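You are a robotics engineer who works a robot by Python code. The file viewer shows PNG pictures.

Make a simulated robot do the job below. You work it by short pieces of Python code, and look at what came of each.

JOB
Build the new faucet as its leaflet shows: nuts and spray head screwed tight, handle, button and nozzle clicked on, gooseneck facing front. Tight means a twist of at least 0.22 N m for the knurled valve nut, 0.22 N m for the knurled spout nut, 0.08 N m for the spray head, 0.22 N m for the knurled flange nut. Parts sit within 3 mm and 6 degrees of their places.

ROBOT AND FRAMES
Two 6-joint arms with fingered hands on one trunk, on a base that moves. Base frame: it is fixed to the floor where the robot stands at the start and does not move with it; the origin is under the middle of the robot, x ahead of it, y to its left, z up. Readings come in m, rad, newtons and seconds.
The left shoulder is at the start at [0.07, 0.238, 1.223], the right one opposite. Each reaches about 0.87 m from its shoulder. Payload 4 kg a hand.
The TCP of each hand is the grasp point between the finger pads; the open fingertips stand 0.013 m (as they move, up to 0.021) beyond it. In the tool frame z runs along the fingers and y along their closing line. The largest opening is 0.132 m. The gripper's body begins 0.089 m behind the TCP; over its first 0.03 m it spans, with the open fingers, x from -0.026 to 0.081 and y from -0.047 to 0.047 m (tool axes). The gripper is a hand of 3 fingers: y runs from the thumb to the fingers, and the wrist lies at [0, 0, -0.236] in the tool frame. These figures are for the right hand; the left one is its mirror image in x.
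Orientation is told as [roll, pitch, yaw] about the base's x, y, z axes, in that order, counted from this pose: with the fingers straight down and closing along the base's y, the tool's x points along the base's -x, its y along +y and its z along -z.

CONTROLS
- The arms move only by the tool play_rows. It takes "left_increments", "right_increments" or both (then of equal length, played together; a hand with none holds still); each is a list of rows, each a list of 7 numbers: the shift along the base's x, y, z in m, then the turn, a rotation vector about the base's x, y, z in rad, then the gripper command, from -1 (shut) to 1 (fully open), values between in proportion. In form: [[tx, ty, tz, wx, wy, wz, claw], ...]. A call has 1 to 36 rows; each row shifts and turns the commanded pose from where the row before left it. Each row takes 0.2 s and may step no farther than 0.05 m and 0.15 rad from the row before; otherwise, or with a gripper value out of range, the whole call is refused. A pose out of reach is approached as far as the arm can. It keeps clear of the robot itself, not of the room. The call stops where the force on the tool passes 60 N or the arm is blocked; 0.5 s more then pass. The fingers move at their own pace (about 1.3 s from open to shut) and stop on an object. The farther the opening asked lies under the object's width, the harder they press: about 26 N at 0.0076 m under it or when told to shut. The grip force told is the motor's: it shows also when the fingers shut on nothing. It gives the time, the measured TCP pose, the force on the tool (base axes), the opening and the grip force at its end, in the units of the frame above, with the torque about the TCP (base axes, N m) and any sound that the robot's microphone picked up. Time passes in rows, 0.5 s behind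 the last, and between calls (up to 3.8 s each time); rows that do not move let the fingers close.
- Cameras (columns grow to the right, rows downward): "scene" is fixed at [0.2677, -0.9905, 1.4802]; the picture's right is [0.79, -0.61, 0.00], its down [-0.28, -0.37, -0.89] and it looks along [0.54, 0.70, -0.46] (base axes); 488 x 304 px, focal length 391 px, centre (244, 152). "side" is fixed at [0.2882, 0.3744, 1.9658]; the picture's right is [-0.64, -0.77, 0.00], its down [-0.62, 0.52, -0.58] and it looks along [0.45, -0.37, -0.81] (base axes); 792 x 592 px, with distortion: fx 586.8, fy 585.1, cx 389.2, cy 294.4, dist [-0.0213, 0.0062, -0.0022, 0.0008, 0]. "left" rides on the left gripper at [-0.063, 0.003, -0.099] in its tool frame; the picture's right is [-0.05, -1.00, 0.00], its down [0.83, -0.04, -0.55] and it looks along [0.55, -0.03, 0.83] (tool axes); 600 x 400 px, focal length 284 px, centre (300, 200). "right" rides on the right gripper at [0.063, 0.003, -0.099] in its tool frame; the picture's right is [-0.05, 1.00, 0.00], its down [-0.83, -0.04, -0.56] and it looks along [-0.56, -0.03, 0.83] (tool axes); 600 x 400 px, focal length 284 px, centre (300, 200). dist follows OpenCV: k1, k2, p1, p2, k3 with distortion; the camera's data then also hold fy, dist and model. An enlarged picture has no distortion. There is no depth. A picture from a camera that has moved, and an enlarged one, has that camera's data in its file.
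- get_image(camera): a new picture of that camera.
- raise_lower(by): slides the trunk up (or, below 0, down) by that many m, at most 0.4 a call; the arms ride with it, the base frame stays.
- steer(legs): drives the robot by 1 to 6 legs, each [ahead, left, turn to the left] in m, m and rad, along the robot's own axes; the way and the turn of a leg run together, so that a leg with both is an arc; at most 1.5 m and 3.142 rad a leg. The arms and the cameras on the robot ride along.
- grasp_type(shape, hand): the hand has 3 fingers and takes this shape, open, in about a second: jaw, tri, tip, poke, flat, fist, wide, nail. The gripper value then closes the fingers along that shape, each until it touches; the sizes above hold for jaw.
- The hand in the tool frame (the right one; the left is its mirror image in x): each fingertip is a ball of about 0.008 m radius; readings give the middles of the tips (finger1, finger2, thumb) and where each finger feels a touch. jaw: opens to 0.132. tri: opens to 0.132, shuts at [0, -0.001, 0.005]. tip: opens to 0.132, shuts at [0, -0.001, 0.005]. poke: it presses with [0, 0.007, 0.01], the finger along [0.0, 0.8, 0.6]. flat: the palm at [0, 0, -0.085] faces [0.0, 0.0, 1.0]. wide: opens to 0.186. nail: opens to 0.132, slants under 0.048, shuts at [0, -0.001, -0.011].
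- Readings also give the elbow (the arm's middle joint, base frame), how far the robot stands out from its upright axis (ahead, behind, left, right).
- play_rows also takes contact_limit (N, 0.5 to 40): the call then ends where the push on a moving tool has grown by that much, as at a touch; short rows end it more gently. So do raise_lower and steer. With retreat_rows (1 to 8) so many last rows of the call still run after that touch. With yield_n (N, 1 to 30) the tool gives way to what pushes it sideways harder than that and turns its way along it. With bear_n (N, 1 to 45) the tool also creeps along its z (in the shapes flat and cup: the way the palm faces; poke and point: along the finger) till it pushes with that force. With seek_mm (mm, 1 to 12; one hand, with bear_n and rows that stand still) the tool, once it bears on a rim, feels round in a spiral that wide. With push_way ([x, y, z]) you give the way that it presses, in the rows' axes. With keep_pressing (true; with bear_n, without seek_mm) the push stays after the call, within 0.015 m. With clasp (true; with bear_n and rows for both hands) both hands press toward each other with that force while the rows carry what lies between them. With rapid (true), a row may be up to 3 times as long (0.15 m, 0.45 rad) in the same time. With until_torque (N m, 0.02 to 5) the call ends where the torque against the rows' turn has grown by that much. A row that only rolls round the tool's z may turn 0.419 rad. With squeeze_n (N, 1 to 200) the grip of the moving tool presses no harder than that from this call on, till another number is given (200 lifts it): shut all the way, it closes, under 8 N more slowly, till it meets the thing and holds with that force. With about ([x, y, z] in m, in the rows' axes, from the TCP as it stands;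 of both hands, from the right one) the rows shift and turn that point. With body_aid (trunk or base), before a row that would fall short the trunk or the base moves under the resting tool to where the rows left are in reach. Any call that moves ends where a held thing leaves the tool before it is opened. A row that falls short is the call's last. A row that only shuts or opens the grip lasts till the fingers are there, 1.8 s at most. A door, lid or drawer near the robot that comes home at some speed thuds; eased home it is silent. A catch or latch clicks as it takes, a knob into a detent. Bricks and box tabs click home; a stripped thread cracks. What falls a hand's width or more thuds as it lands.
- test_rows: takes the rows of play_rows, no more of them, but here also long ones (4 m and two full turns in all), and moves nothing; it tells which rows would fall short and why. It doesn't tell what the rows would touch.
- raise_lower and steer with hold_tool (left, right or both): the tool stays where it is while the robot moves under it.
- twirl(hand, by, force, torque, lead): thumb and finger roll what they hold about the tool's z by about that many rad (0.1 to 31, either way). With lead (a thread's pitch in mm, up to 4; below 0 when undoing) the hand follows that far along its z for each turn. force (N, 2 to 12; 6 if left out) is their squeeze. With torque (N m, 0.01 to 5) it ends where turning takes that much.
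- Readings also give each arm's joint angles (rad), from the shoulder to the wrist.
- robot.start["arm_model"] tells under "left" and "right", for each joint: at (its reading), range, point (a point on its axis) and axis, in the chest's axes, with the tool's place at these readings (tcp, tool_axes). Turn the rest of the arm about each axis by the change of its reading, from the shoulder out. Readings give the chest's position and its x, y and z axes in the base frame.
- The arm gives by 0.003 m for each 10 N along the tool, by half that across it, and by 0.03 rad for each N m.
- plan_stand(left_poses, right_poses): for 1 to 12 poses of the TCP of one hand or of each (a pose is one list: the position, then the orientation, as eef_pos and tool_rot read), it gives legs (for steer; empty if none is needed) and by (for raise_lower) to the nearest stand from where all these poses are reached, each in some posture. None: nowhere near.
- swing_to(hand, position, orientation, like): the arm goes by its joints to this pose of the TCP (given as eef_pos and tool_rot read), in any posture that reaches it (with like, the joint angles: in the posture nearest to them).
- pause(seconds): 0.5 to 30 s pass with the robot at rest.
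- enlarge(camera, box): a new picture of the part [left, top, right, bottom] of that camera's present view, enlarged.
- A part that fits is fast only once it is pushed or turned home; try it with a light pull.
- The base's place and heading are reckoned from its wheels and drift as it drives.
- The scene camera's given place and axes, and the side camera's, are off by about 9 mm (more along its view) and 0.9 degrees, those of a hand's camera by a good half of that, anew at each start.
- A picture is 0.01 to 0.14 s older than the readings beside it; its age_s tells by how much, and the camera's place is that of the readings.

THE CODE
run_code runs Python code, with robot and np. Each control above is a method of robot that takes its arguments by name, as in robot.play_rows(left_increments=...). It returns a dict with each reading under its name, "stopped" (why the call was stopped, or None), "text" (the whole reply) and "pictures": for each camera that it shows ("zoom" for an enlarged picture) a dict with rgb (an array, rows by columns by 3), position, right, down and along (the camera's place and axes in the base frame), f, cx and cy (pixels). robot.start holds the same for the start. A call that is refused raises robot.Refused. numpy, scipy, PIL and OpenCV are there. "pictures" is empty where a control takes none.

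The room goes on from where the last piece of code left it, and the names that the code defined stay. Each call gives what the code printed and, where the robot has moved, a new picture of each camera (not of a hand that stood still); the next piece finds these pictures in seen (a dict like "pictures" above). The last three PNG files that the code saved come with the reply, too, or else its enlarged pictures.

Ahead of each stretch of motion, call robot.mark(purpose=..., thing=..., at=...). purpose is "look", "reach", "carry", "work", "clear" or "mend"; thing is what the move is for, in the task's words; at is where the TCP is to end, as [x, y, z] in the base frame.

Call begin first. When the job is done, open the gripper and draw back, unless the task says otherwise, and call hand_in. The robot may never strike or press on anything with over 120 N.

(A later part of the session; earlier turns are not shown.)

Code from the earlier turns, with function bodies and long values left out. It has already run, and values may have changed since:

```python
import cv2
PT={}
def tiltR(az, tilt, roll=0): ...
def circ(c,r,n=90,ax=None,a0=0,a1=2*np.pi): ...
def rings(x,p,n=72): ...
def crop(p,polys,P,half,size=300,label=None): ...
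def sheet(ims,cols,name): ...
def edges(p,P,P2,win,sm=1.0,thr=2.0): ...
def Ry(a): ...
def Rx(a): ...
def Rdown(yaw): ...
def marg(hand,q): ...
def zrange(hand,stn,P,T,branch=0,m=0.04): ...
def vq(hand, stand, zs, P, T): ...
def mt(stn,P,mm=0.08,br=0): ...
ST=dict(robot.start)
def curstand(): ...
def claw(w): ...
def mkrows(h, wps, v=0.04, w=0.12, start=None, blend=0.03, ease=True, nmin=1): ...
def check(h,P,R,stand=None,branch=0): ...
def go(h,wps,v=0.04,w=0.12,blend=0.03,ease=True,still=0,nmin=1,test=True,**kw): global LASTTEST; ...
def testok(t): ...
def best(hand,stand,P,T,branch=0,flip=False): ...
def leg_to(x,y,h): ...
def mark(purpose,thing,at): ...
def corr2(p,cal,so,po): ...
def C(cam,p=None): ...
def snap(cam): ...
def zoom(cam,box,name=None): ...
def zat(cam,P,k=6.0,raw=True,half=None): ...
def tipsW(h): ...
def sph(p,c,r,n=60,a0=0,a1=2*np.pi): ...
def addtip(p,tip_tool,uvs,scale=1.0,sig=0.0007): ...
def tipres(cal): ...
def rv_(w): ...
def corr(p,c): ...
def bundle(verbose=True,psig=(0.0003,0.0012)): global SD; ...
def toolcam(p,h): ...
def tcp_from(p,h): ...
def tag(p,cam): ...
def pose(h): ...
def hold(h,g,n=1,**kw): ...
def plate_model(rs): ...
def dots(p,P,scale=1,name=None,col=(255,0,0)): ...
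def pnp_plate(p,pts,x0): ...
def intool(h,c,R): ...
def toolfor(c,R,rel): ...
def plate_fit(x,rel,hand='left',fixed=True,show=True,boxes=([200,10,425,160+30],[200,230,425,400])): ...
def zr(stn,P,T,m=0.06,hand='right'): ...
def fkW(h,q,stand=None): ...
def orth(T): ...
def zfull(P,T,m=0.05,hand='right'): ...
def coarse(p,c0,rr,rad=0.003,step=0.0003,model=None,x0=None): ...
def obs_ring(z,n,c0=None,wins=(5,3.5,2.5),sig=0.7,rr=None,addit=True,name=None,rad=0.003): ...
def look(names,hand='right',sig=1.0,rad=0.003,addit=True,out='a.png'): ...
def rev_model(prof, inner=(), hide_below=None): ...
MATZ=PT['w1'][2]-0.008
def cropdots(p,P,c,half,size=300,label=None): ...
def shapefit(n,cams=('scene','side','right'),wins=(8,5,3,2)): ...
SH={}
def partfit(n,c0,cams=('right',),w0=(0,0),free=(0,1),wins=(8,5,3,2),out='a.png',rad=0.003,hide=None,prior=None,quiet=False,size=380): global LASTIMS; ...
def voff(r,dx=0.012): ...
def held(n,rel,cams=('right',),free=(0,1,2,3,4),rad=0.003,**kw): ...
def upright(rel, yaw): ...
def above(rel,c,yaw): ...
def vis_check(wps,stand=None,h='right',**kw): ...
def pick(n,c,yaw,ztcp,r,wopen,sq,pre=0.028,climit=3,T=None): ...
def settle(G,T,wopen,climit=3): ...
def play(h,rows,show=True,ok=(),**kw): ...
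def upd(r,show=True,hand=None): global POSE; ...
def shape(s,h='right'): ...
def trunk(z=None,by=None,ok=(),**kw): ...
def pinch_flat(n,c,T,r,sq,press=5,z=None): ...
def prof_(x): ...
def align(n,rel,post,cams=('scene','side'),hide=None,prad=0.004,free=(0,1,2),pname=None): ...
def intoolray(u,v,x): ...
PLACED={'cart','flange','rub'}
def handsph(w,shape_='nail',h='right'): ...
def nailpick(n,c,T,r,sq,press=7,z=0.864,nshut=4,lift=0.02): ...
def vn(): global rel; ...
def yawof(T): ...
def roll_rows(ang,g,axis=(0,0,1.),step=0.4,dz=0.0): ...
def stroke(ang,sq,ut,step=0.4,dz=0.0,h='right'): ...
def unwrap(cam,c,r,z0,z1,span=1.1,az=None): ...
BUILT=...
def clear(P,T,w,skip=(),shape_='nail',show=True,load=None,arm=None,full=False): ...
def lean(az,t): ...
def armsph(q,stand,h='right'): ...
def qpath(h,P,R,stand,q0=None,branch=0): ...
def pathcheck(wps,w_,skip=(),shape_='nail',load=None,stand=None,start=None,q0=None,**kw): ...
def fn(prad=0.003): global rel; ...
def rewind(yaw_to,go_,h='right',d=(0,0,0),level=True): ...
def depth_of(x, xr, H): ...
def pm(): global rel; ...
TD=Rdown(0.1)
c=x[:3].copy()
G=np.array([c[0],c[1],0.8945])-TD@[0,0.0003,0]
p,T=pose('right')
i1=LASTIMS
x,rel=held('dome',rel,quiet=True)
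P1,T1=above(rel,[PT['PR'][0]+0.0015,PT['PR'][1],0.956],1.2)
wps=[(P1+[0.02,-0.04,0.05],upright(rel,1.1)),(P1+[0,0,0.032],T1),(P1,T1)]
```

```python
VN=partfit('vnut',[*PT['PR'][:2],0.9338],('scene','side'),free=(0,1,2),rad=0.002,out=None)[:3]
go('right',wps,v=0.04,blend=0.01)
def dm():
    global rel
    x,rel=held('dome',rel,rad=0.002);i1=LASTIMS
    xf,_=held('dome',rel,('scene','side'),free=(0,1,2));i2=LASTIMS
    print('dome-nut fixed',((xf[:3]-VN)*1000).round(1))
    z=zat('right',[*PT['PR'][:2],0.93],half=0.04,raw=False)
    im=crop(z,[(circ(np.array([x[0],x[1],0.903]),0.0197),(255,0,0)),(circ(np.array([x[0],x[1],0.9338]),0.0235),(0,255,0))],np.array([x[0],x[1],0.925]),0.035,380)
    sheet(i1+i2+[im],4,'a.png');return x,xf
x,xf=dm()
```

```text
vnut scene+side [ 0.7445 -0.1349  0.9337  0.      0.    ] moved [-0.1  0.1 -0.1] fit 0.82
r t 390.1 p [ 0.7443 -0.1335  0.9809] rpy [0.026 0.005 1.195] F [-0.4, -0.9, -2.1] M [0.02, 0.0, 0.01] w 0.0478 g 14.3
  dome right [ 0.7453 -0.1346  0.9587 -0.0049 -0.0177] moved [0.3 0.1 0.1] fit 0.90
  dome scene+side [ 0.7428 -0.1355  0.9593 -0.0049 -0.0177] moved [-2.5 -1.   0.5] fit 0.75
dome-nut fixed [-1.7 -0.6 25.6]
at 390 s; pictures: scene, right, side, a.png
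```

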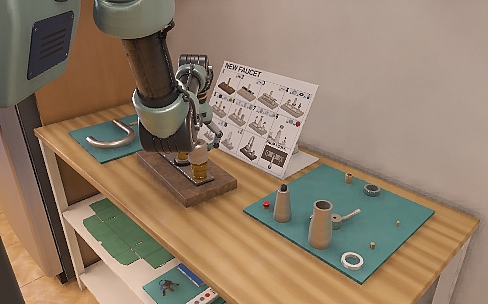

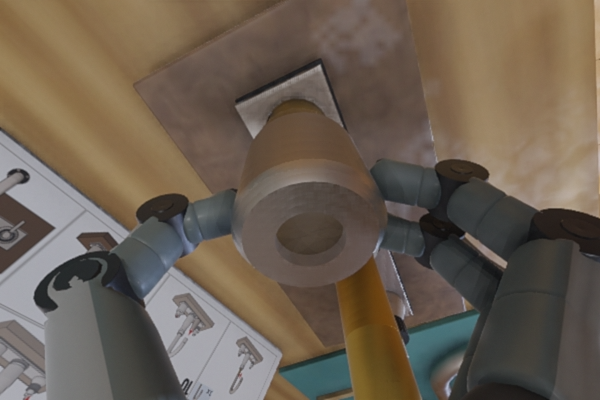

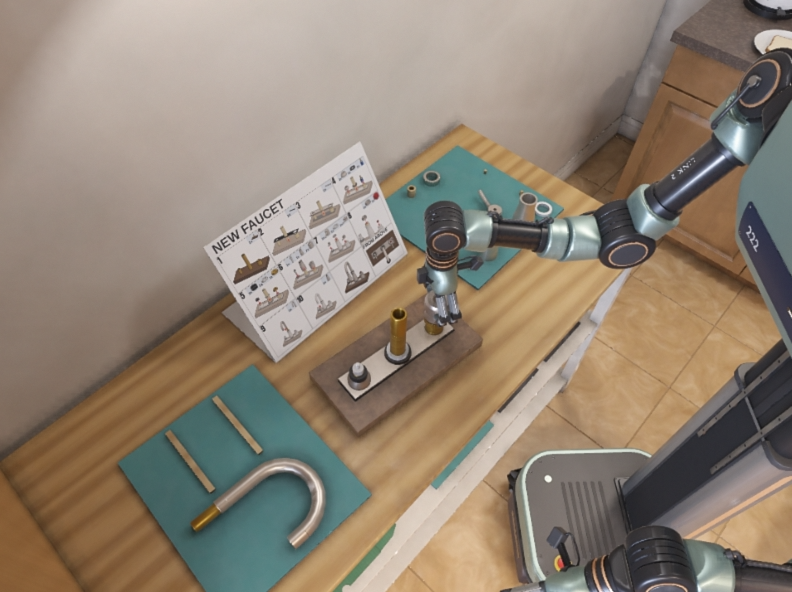

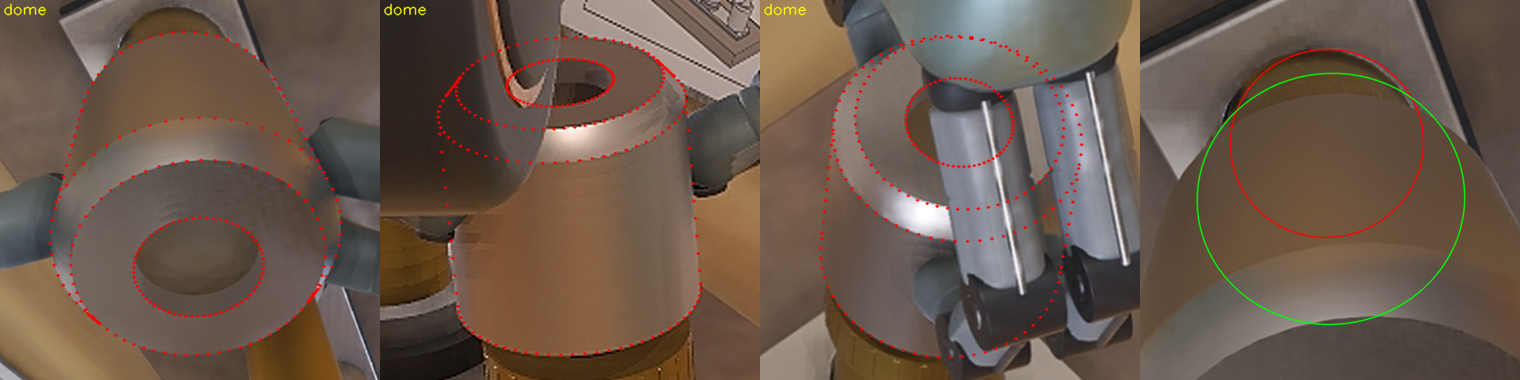

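```python
e=xf[:3]-VN
P2,T2=above(rel,x[:3]-[e[0],e[1],0.006],1.2)
go('right',[(P2,T2)],v=0.004,nmin=2)
x,xf=dm()
```

```text
r t 391.9 p [ 0.7454 -0.1325  0.9749] rpy [0.051 0.01  1.203] F [-0.2, -0.8, -1.6] M [0.0, 0.0, 0.01] w 0.0478 g 13.5
  dome right [ 0.7458 -0.1335  0.9528  0.0008  0.0077] moved [-0.  0.  0.] fit 0.91
  dome scene+side [ 0.7441 -0.135   0.9514  0.0008  0.0077] moved [-1.7 -1.5 -1.4] fit 0.82
dome-nut fixed [-0.4 -0.  17.7]
at 392 s; pictures: scene, right, side, a.png
```

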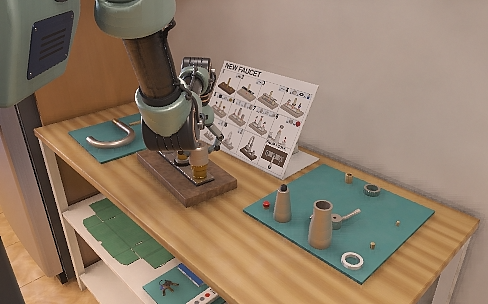

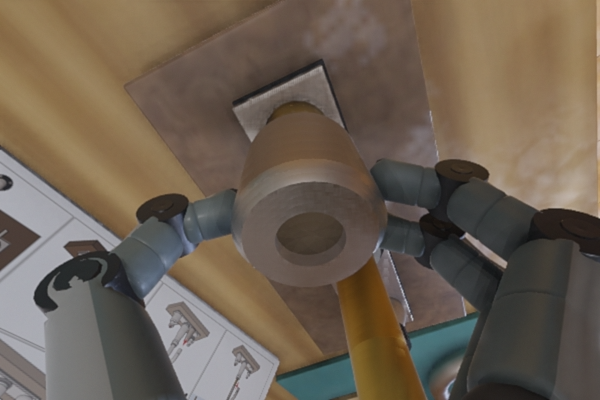

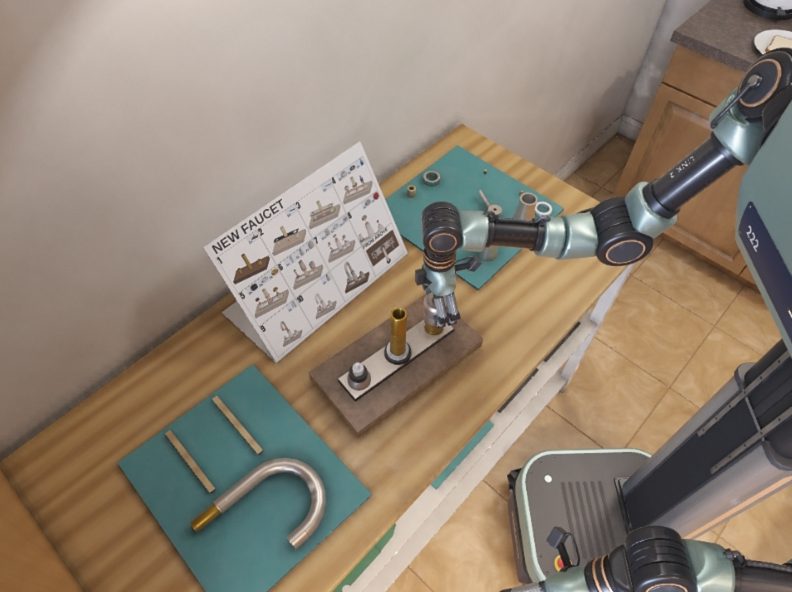

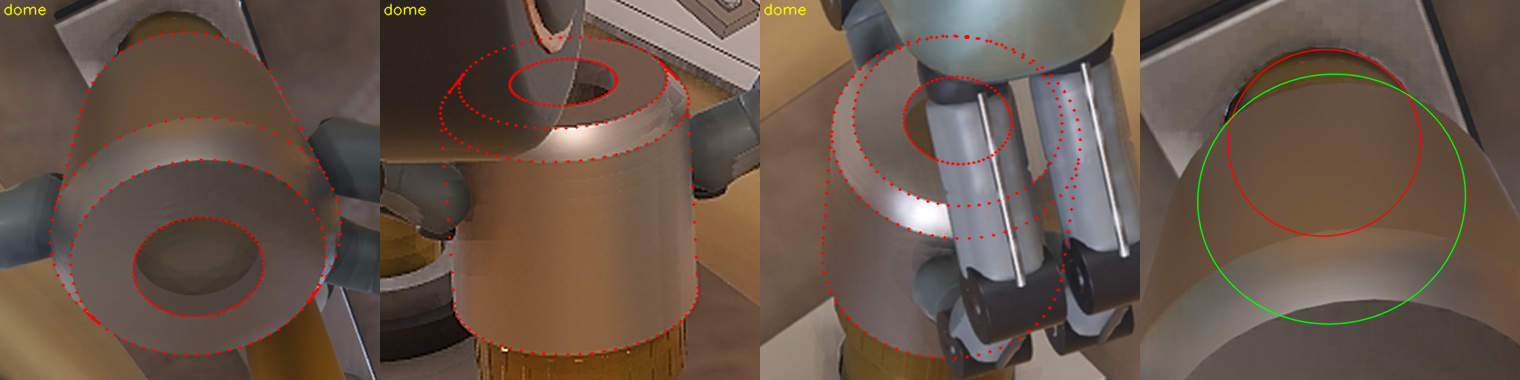

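```python
p,T=pose('right')
r=go('right',[(p+[0.0002,0,-0.053],T)],v=0.004,contact_limit=5)
x,xf=dm()
```

```text
r t 395.5 p [ 0.7468 -0.1335  0.9257] rpy [0.05  0.011 1.204] F [-0.6, -0.2, -0.4] M [-0.01, -0.01, 0.01] w 0.0465 g 14.1
   STOP: stopped in row 15 (right hand): the force on the tool changed by as much as was asked 
  dome right [ 0.7474 -0.1345  0.9038 -0.0014  0.0025] moved [0.1 0.  0.3] fit 0.89
  dome scene+side [ 0.7446 -0.1346  0.9039 -0.0014  0.0025] moved [-2.8 -0.1  0.1] fit 0.84
dome-nut fixed [  0.1   0.3 -29.8]
at 395 s; pictures: scene, right, side, a.png
```

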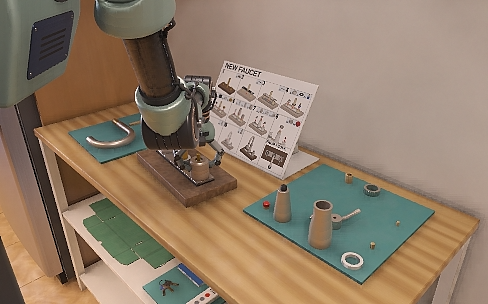

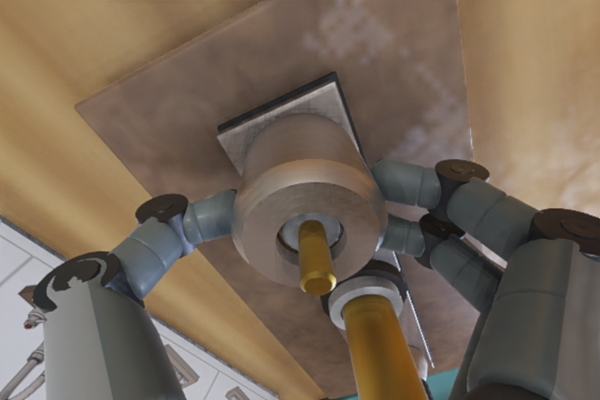

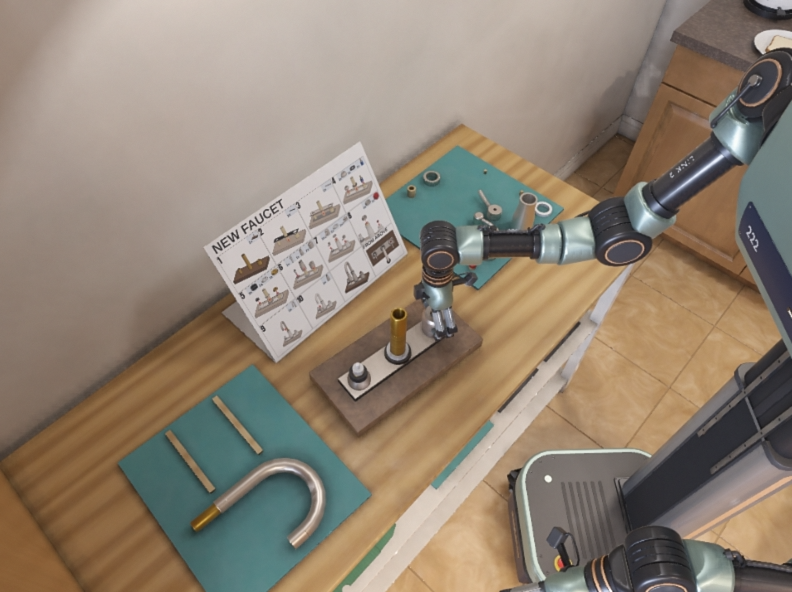

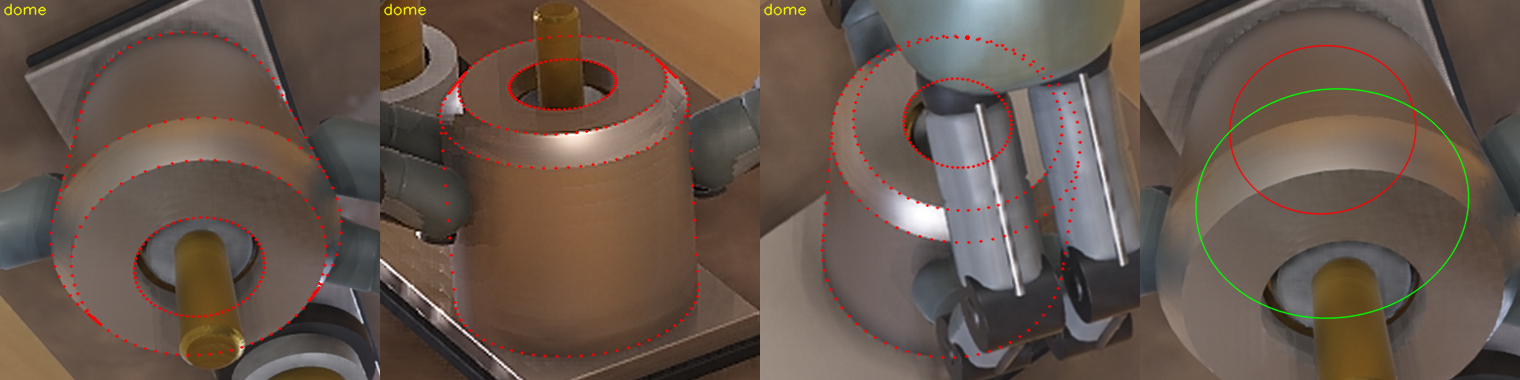

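```python
BUILT['PR']=(np.array([*PT['PR'][:2],0.903]),np.array([[.0275,0],[.0275,.048],[.023,.054],[.005,.054],[.005,.073]]))
c=SH['body'][0][:3].copy();st=curstand();print(st)
for t in(0.1,0.15,0.2,0.25,0.3,0.35):
    Ta=lean(-0.1,t)@Rdown(-0.1);Tb=lean(1.0,t)@Rdown(1.0);Tm=lean(0.5,t)@Rdown(0.5)
    f=lambda P,T:round(best('right',st,np.array(P)+T@[0,0,0.011],T),2)
    print(t,'pick',[f([c[0],c[1],z],Ta) for z in(0.957,1.0,1.04,1.08)],'mid',[f([0.88,-0.25,z],Tm) for z in(1.05,1.1,1.15)],'PM',[f([*PT['PM'][:2],z],Tb) for z in(1.007,1.08,1.145,1.155)])
```

```text
(0.2384, -0.3891, 0.897, 1.4894)
0.1 pick [np.float64(0.45), -1, -1, -1] mid [np.float64(0.29), np.float64(0.17), np.float64(0.05)] PM [np.float64(0.27), np.float64(0.23), np.float64(0.06), np.float64(0.04)]
0.15 pick [np.float64(0.42), -1, -1, -1] mid [np.float64(0.33), np.float64(0.21), np.float64(0.09)] PM [np.float64(0.27), np.float64(0.26), np.float64(0.09), np.float64(0.07)]
0.2 pick [np.float64(0.4), -1, -1, -1] mid [np.float64(0.38), np.float64(0.25), np.float64(0.13)] PM [np.float64(0.27), np.float64(0.25), np.float64(0.13), np.float64(0.1)]
0.25 pick [np.float64(0.38), -1, -1, -1] mid [np.float64(0.42), np.float64(0.3), np.float64(0.18)] PM [np.float64(0.27), np.float64(0.25), np.float64(0.16), np.float64(0.14)]
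0.3 pick [np.float64(0.37), -1, -1, -1] mid [np.float64(0.47), np.float64(0.35), np.float64(0.23)] PM [np.float64(0.27), np.float64(0.25), np.float64(0.2), np.float64(0.17)]
0.35 pick [np.float64(0.37), -1, -1, -1] mid [np.float64(0.52), np.float64(0.4), np.float64(0.28)] PM [np.float64(0.27), np.float64(0.24), np.float64(0.23), np.float64(0.22)]
at 395 s; pictures: none, as the robot has not moved
```

```python
def zmax(xy,T,m=0.06):
    zz=[z for z in np.arange(0.95,1.2,0.005) if best('right',st,np.array([*xy,z])+T@[0,0,0.011],T)>m]
    return round(zz[-1],3) if zz else None
for t in(0.15,0.2):
  for az in(-1.6,-1.2,-0.8,-0.4,0.0):
    T=lean(az,t)@Rdown(az);print(t,az,[zmax(xy,T) for xy in (c[:2],(0.87,-0.50),(0.90,-0.47),(0.91,-0.40))],end=' ');clear(np.array([c[0],c[1],0.957])+T@[0,0,0.011],T,0.05,('body',))
```

```text
0.15 -1.6 [np.float64(1.01), np.float64(1.04), np.float64(1.105), np.float64(1.185)] [('handle', 54), ('spout2', 55), ('spout1', 62)]
0.15 -1.2 [np.float64(1.0), np.float64(1.03), np.float64(1.09), np.float64(1.195)] [('spout2', 52), ('handle', 56), ('spout1', 59)]
0.15 -0.8 [np.float64(0.99), np.float64(1.02), np.float64(1.07), np.float64(1.195)] [('spout2', 54), ('handle', 58), ('spout1', 61)]
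0.15 -0.4 [np.float64(0.98), np.float64(1.005), np.float64(1.05), np.float64(1.19)] [('spray', 51), ('spout2', 55), ('handle', 61)]
0.15 0.0 [np.float64(0.975), np.float64(0.995), np.float64(1.035), np.float64(1.145)] [('spray', 52), ('spout2', 58), ('spout1', 65)]
0.2 -1.6 [np.float64(1.02), np.float64(1.055), np.float64(1.125), np.float64(1.13)] [('handle', 54), ('spout2', 55), ('spray', 60)]
0.2 -1.2 [np.float64(1.01), np.float64(1.04), np.float64(1.1), np.float64(1.185)] [('spout2', 52), ('handle', 56), ('spout1', 58)]
0.2 -0.8 [np.float64(0.995), np.float64(1.025), np.float64(1.075), np.float64(1.195)] [('spout2', 53), ('handle', 58), ('spout1', 60)]
0.2 -0.4 [np.float64(0.985), np.float64(1.005), np.float64(1.05), np.float64(1.19)] [('spray', 50), ('spout2', 56), ('handle', 61)]
0.2 0.0 [np.float64(0.97), np.float64(0.995), np.float64(1.03), np.float64(1.135)] [('spray', 52), ('spout2', 59), ('spout1', 66)]
at 395 s; pictures: none, as the robot has not moved
```

```python
p,T=pose('right');mark('clear','dome',[p[0],p[1],1.0])
hold('right',claw(0.062),1)
TB=lean(-1.2,0.17)@Rdown(-1.2);want=np.array([0,0.0003,-0.0115]);GB=claw(0.052)
G=np.array([c[0],c[1],MATZ+0.089])-TB@want;print(G)
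p,T=pose('right')
wps=[([p[0],p[1],1.0],Rdown(1.15),claw(0.062)),([0.85,-0.28,1.03],lean(0,0.08)@Rdown(0.1),GB),([0.885,-0.44,1.025],lean(-1.0,0.15)@Rdown(-0.85),GB),(G+[0.012,0.016,0.05],TB,GB),(G+[0,0,0.032],TB,GB)]
rows=pathcheck(wps,0.055,v=0.04,w=0.14,blend=0.01)
```

```text
r t 396.9 p [ 0.746  -0.1338  0.9253] rpy [0.051 0.01  1.205] F [-0.6, 0.7, 0.6] M [-0.01, -0.02, -0.01] w 0.0623 g 0.0
[ 0.8409 -0.5205  0.947 ]
21 rows; margins [0.42, 0.37, 0.26, 0.21, 0.2, 0.2, 0.2, 0.21, 0.22, 0.23, 0.25, 0.27, 0.3, 0.33, 0.37, 0.41, 0.46, 0.52, 0.63, 0.65, 0.55, 0.52] q [-0.63  1.26  0.    1.75  1.   -1.12  0.79] maxdq [0.14 0.1  0.   0.14 0.07 0.13 0.19]
  clear PR:0 PR:1 PR:27 PR:28 PR:28 PR:37 PR:55 PR:73 PR:91 spray:104 spray:93 spray:78 spray:67 spray:62 spray:62 spray:65 body:71 body:57 body:37 body:24 body:12 body:9
at 397 s; pictures: scene, right, side
```

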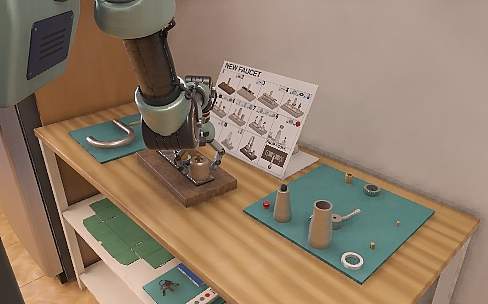

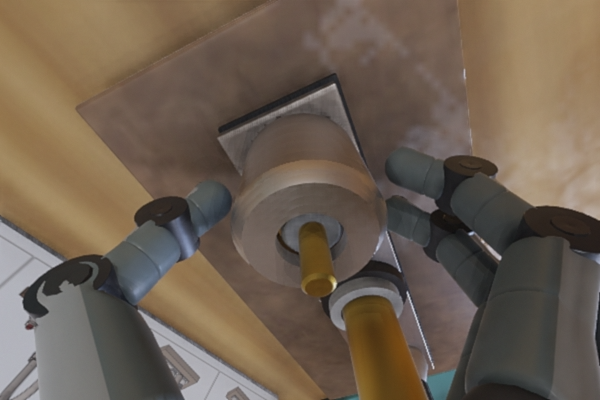

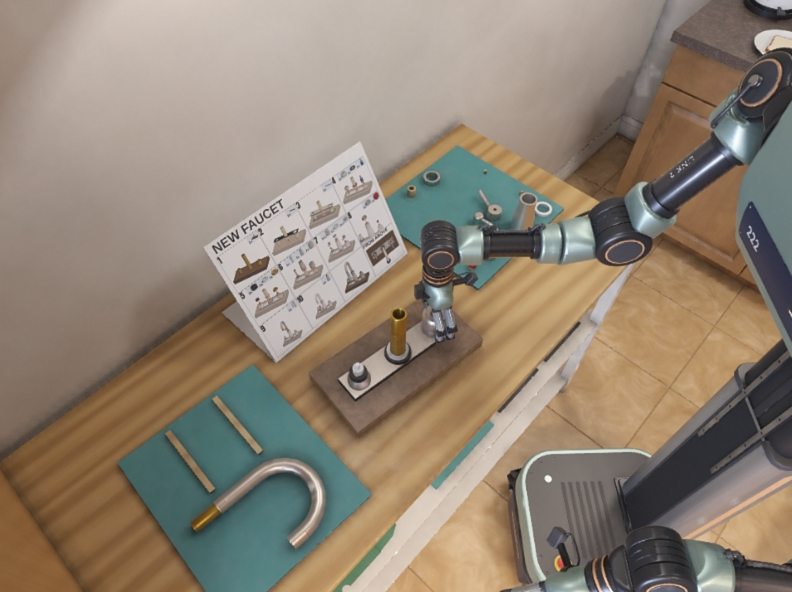

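```python
mark('reach','spout body',G)
go('right',wps,v=0.04,w=0.14,blend=0.01)
x=partfit('body',c,('right',),rad=0.004);i1=LASTIMS
print(intool('right',x[:3]+[0,0,0.089],np.eye(3))[0])
xd=partfit('dome',[*PT['PR'][:2],0.903],('scene','side'),free=(0,1,2,3,4),rad=0.002);sheet(i1+LASTIMS,3,'a.png')
```

```text
r t 402.1 p [ 0.84   -0.5229  0.9777] rpy [-0.005 -0.175 -1.206] F [0.0, -0.4, 0.0] M [0.05, 0.0, 0.02] w 0.0516 g 0.0
  body right [ 0.839  -0.5193  0.8693  0.      0.    ] moved [-1.5 -0.7  0. ] fit 0.85
[0.0071 0.0004 0.0185]
  dome scene+side [ 0.7446 -0.135   0.904   0.0026  0.0036] moved [-0. -0.  1.] fit 0.94
at 402 s; pictures: scene, right, side, a.png
```

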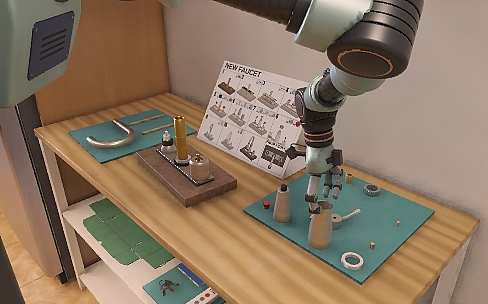

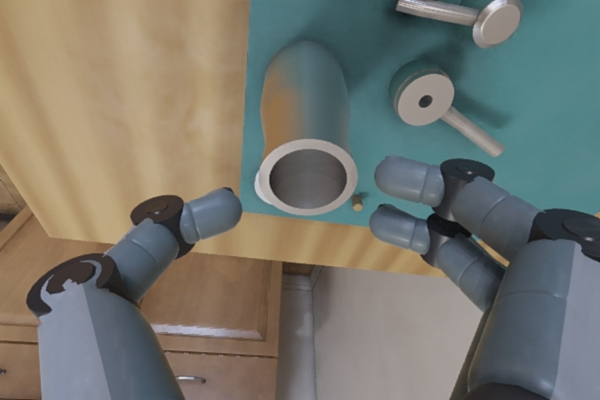

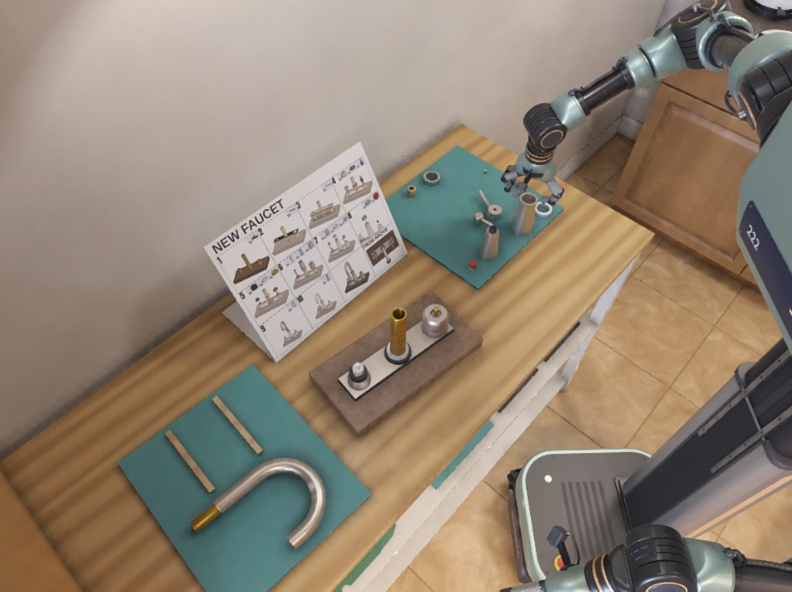

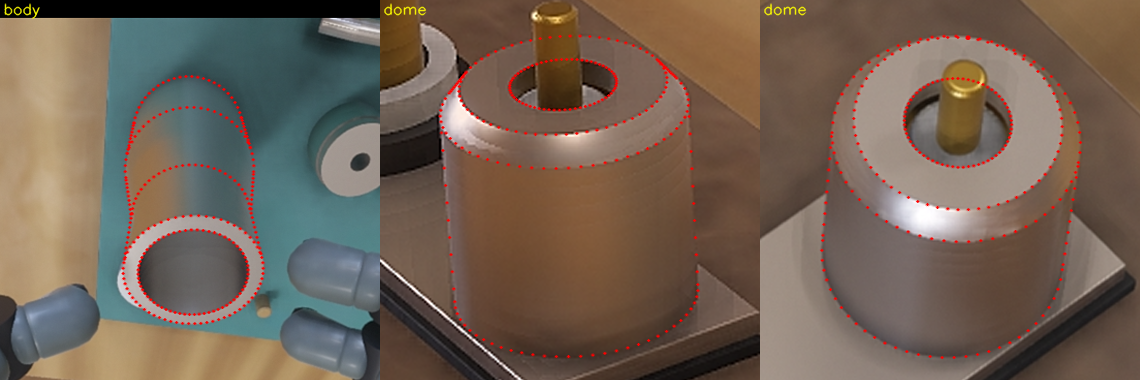

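```python
ZH1=zat('right',SH['handle'][0][:3]+[0.03,-0.005,0.015],half=0.055);ZN1=zat('right',SH['noz'][0][:3]+[-0.015,-0.01,0.015],half=0.035)
sheet([cv2.resize(ZH1['rgb'],(600,400)),cv2.resize(ZN1['rgb'],(600,400))],2,'b.png')
c=x[:3].copy();G=np.array([c[0],c[1],MATZ+0.089])-TB@want;p,_=pose('right')
go('right',[([G[0],G[1],p[2]-0.01],TB),(G,TB)],v=0.01,blend=0.002)
x=partfit('body',c,('right',),rad=0.003);print(intool('right',x[:3]+[0,0,0.089],np.eye(3))[0])
```

```text
r t 403.4 p [ 0.839  -0.5192  0.9479] rpy [ 0.003 -0.169 -1.2  ] F [-1.1, -0.1, -0.1] M [0.0, 0.0, -0.02] w 0.0516 g 0.1
  body right [ 0.8386 -0.5175  0.8693  0.      0.    ] moved [-0.4  1.8  0. ] fit 0.89
[-0.      0.0002 -0.0106]
at 403 s; pictures: scene, right, side, b.png, a.png
```

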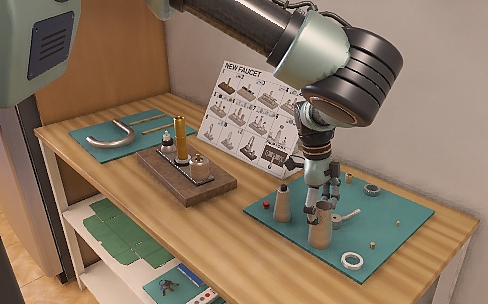

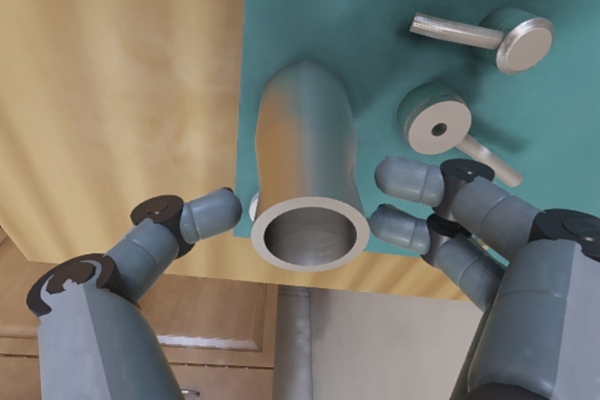

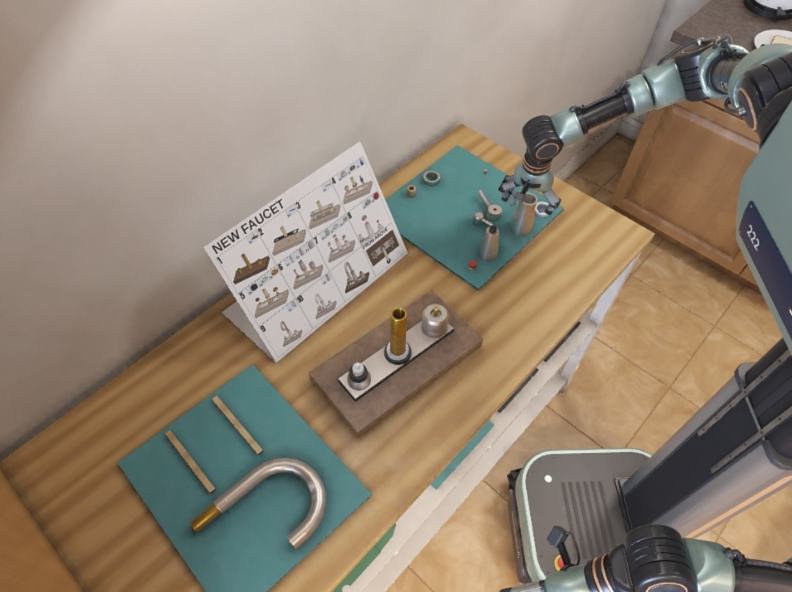

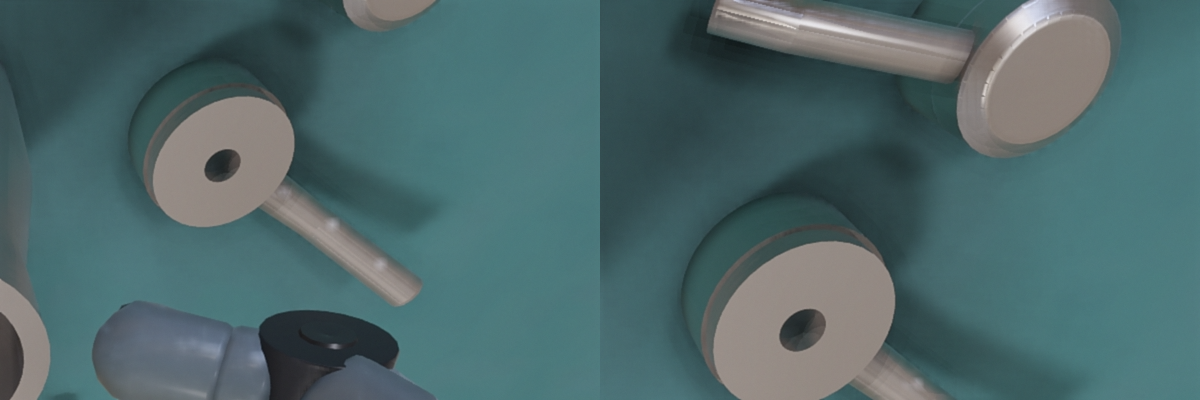

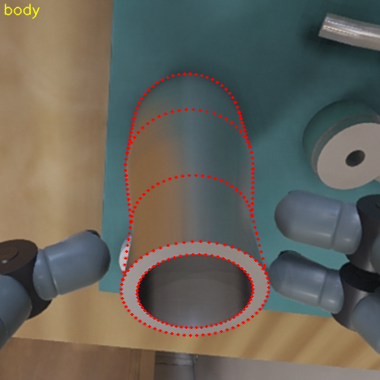

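```python
ZN2=zat('right',SH['noz'][0][:3]+[-0.015,-0.01,0.015],half=0.035);ZH2=zat('right',SH['handle'][0][:3]+[0.03,-0.005,0.015],half=0.055)
rel=intool('right',x[:3],np.eye(3))
hold('right',-1,1,squeeze_n=15);print(ST['right_fingertips'],ST['right_touch'])
p,T=pose('right');mark('carry','spout body',[PT['PM'][0],PT['PM'][1],0.998])
go('right',[(p+[0,0,0.03],T)],v=0.009)
x,rel=held('body',rel);i1=LASTIMS;xf,_=held('body',rel,('scene','side'));sheet(i1+LASTIMS,3,'a.png');print(rel[0],ST['right_touch'])
```

```text
r t 405.1 p [ 0.8391 -0.5192  0.9477] rpy [ 0.003 -0.169 -1.201] F [0.6, 0.9, -0.5] M [0.0, 0.03, -0.04] w 0.0333 g 10.7
[[0.0118, 0.0245, -0.0117], [-0.0114, 0.0237, -0.0108], [0.0006, -0.0256, -0.0121]] [[0.0087, 0.0175, -0.009], [-0.0088, 0.0194, -0.012], [-0.0013, -0.0191, -0.0122]]
r t 406.6 p [ 0.8412 -0.5204  0.9782] rpy [ 0.003 -0.169 -1.2  ] F [0.1, -0.4, -3.2] M [-0.05, -0.01, -0.05] w 0.0321 g 15.5
  body right [ 0.8399 -0.5202  0.8999 -0.0126  0.0071] moved [-0.9 -1.5  0.3] fit 0.88
  body scene+side [ 0.8395 -0.5203  0.8989 -0.0139  0.0069] moved [-0.3 -0.1 -1. ] fit 0.83
[ 0.0138 -0.0014  0.0771] [[0.0094, 0.0181, -0.008], [-0.0088, 0.0193, -0.0108], [-0.0012, -0.0205, -0.0118]]
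at 407 s; pictures: scene, right, side, a.png
```

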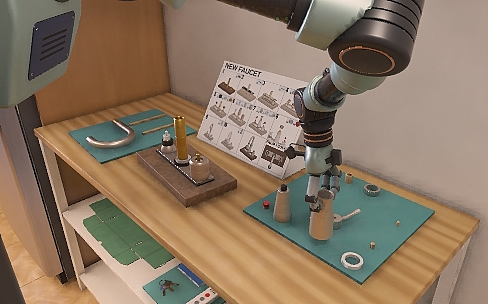

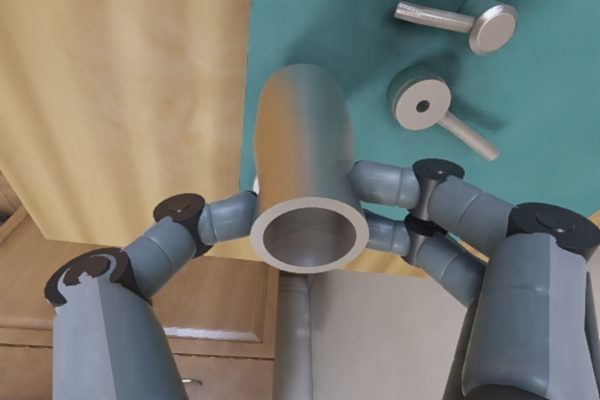

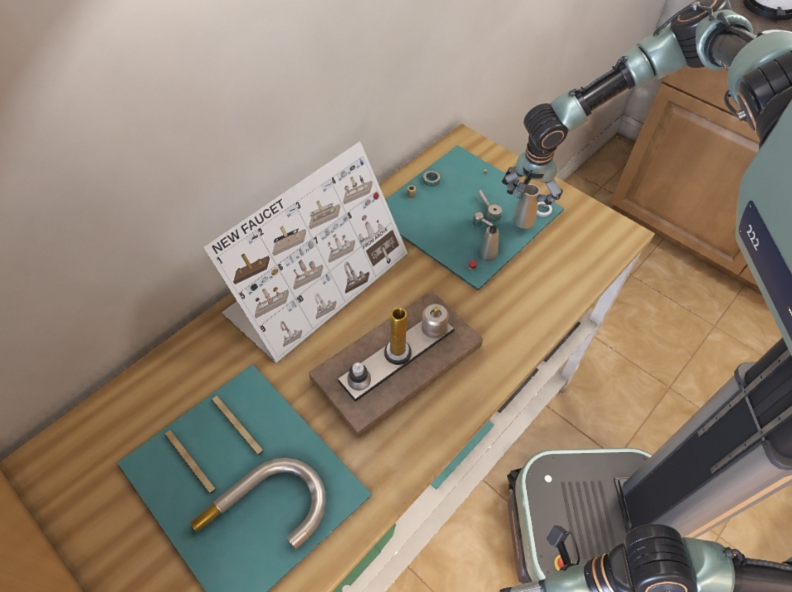

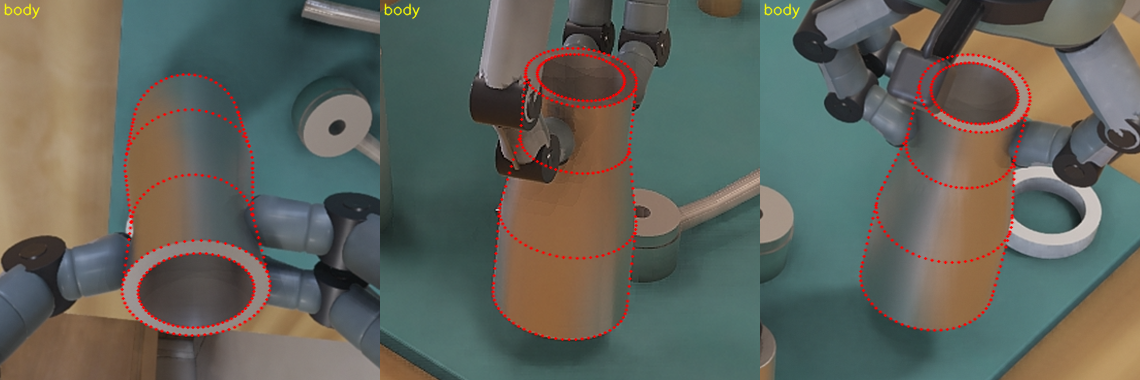

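```python
PLACED.add('body')
W=lambda c_,yaw:above(rel,c_,yaw)
wps=[W([0.865,-0.505,0.925],-1.15),W([0.905,-0.45,0.975],-0.85),W([0.90,-0.33,1.02],-0.2),W([0.82,-0.15,1.066],0.55),W([PT['PM'][0]+0.005,PT['PM'][1]-0.006,1.068],0.95),W([PT['PM'][0]+0.001,PT['PM'][1],1.058],1.0)]
LB=[[*(rel[0]+rel[1][:,2]*z),.027] for z in(0.02,0.05,0.08)]
rows=pathcheck(wps,0.034,load=LB,v=0.033,w=0.12,blend=0.01)
```

```text
22 rows; margins [0.52, 0.53, 0.58, 0.71, 0.65, 0.56, 0.49, 0.42, 0.35, 0.3, 0.25, 0.18, 0.13, 0.08, 0.04, 0.01, -0.01, -0.01, -0.0, 0.02, 0.04, 0.07, 0.09] q [ 0.59 -0.15  0.    1.48 -0.11 -1.92 -1.65] maxdq [0.13 0.1  0.   0.05 0.08 0.11 0.15]
  clear spout2:34 spout2:30 spout2:34 spout2:49 spray:57 spray:54 spray:50 spray:52 spray:59 spray:70 spray:85 spray:101 spray:121 spray:144 PR:131 PR:117 PR:107 PM:86 PM:56 PM:30 PM:11 PM:6 PM:0
at 407 s; pictures: none, as the robot has not moved
```

```python
wps=[W([0.865,-0.505,0.925],-1.15),W([0.91,-0.45,0.975],-0.8),W([0.92,-0.30,1.015],0.0),W([0.88,-0.14,1.05],0.6),W([0.81,-0.06,1.066],0.85),W([PT['PM'][0]+0.006,PT['PM'][1]-0.002,1.066],0.98),W([PT['PM'][0]+0.001,PT['PM'][1],1.058],1.0)]
rows=pathcheck(wps,0.034,load=LB,v=0.033,w=0.12,blend=0.01)
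_,P_,R_=mkrows('right',wps,v=0.033,w=0.12,blend=0.01);assert qpath('right',P_,R_,curstand())[1].min()>0.035
go('right',wps,v=0.033,w=0.12,blend=0.01)
def bd(hide=None):
    global rel
    x,rel=held('body',rel,rad=0.003);i1=LASTIMS
    xf,_=held('body',rel,('scene','side'),prior=[1,1,1,.01,.01]);i2=LASTIMS
    print('body-post fixed',((xf[:3]-PT['PM'])*1000).round(1),'tilt',xf[3:5],rel[0])
    sheet(i1+i2,3,'a.png');return x,xf
x,xf=bd()
```

```text
23 rows; margins [0.52, 0.53, 0.58, 0.7, 0.68, 0.58, 0.5, 0.44, 0.38, 0.33, 0.29, 0.26, 0.22, 0.18, 0.16, 0.14, 0.14, 0.13, 0.11, 0.1, 0.09, 0.08, 0.08, 0.09] q [ 0.59 -0.15  0.    1.48 -0.11 -1.92 -1.65] maxdq [0.12 0.09 0.   0.05 0.08 0.1  0.16]
  clear spout2:34 spout2:30 spout2:34 spout2:48 spray:59 spray:59 spray:55 spray:56 spray:63 spray:74 spray:88 spray:105 leaflet:107 leaflet:112 leaflet:118 leaflet:125 leaflet:131 PM:115 PM:86 PM:58 PM:33 PM:11 PM:6 PM:0
r t 412.2 p [ 0.7463 -0.0273  1.136 ] rpy [ 0.015 -0.156  1.   ] F [0.5, -0.7, -3.3] M [0.02, 0.0, 0.03] w 0.0317 g 15.0
  body right [ 0.7465 -0.0278  1.0572  0.0067 -0.0055] moved [ 1.   1.1 -0.5] fit 0.92
  body scene+side [ 0.7429 -0.0291  1.0562  0.0083 -0.0022] moved [-3.7 -1.3 -1. ] fit 0.77
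body-post fixed [-2.8  3.9  5.1] tilt [ 0.0083 -0.0022] [ 0.0125 -0.0016  0.0778]
at 412 s; pictures: scene, right, side, a.png
```

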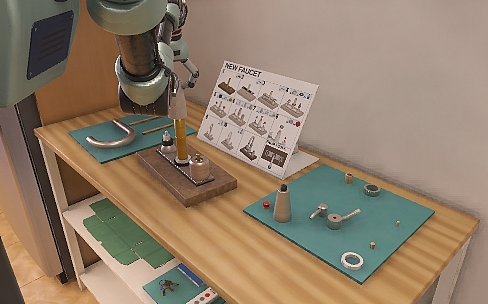

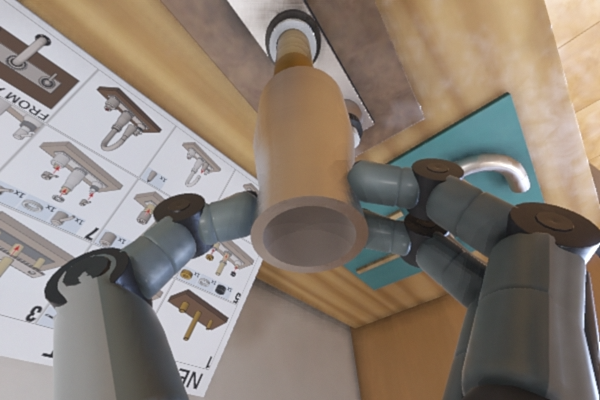

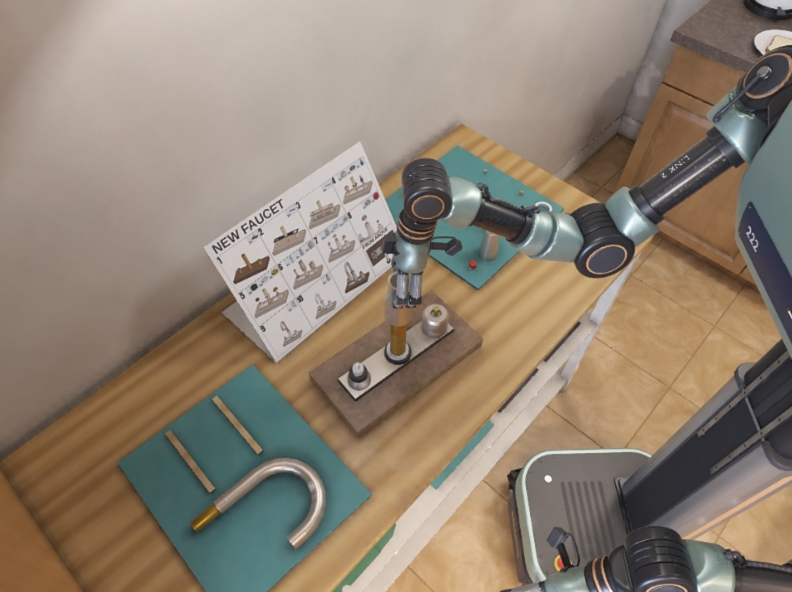

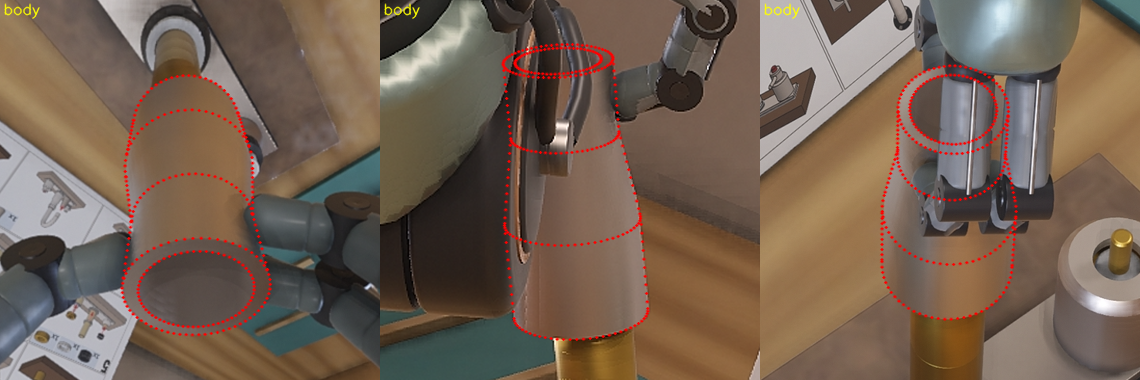

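```python
p,T=pose('right');e=xf[:3]-PT['PM']
P2,T2=above(rel,x[:3]-[e[0]*0.85,e[1]*0.85,0.001],1.0)
go('right',[(P2,T2)],v=0.004,nmin=2)
x,xf=bd()
```

```text
r t 413.1 p [ 0.7486 -0.0328  1.1337] rpy [ 0.014 -0.145  1.   ] F [0.4, 0.1, -3.2] M [-0.02, 0.0, -0.01] w 0.0317 g 15.0
  body right [ 0.7484 -0.0343  1.0549 -0.0063  0.0016] moved [-0.1 -0.3 -0. ] fit 0.92
  body scene+side [ 0.7462 -0.0349  1.0556 -0.0042  0.0039] moved [-2.1 -0.6  0.7] fit 0.77
body-post fixed [ 0.6 -1.9  4.5] tilt [-0.0042  0.0039] [ 0.0128 -0.0017  0.0778]
at 413 s; pictures: scene, right, side, a.png
```

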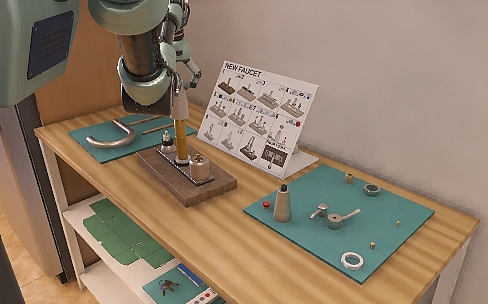

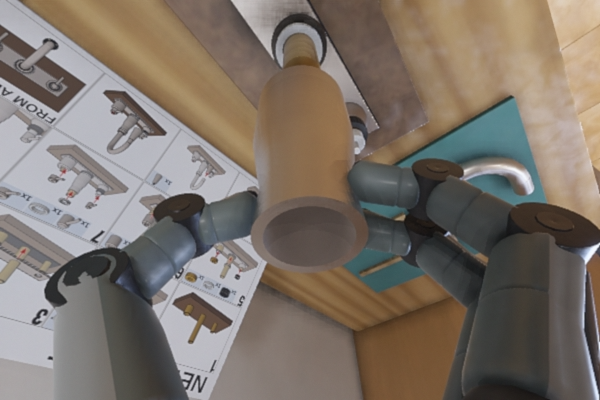

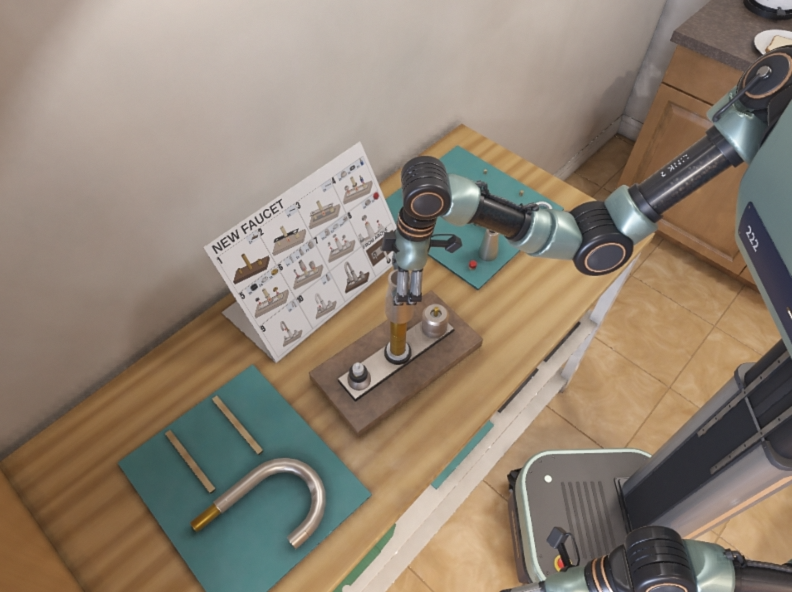

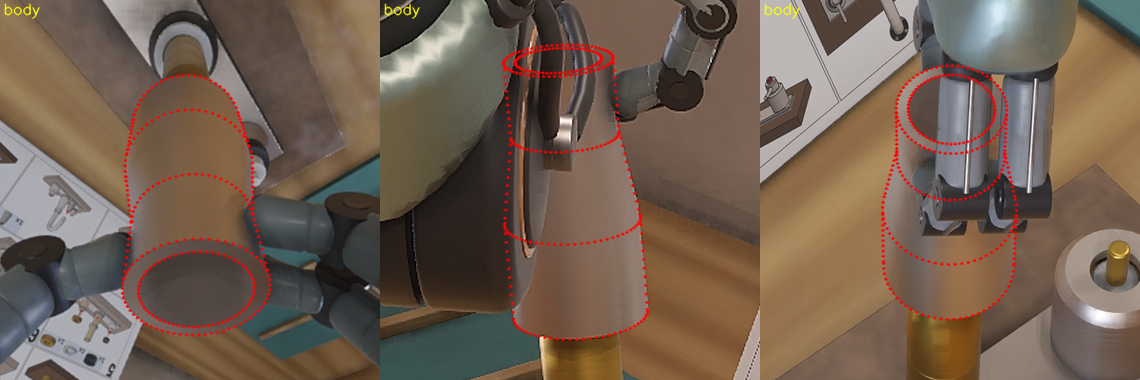

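```python
p,T=pose('right')
go('right',[(p+[-0.0004,0.0013,-0.002],T)],v=0.002,nmin=2)
x,xf=bd()
```

```text
r t 413.8 p [ 0.7476 -0.0308  1.1324] rpy [ 0.017 -0.145  1.001] F [0.2, 0.5, -2.8] M [-0.05, 0.03, -0.02] w 0.0314 g 15.7
  body right [ 0.7471 -0.0292  1.0535  0.0304  0.0071] moved [-0.1  2.9 -0. ] fit 0.92
  body scene+side [ 0.7462 -0.0306  1.0539  0.031   0.0078] moved [-0.9 -1.4  0.4] fit 0.78
body-post fixed [0.6 2.4 2.8] tilt [0.031  0.0078] [ 0.0103 -0.      0.0782]
at 414 s; pictures: scene, side, a.png
```

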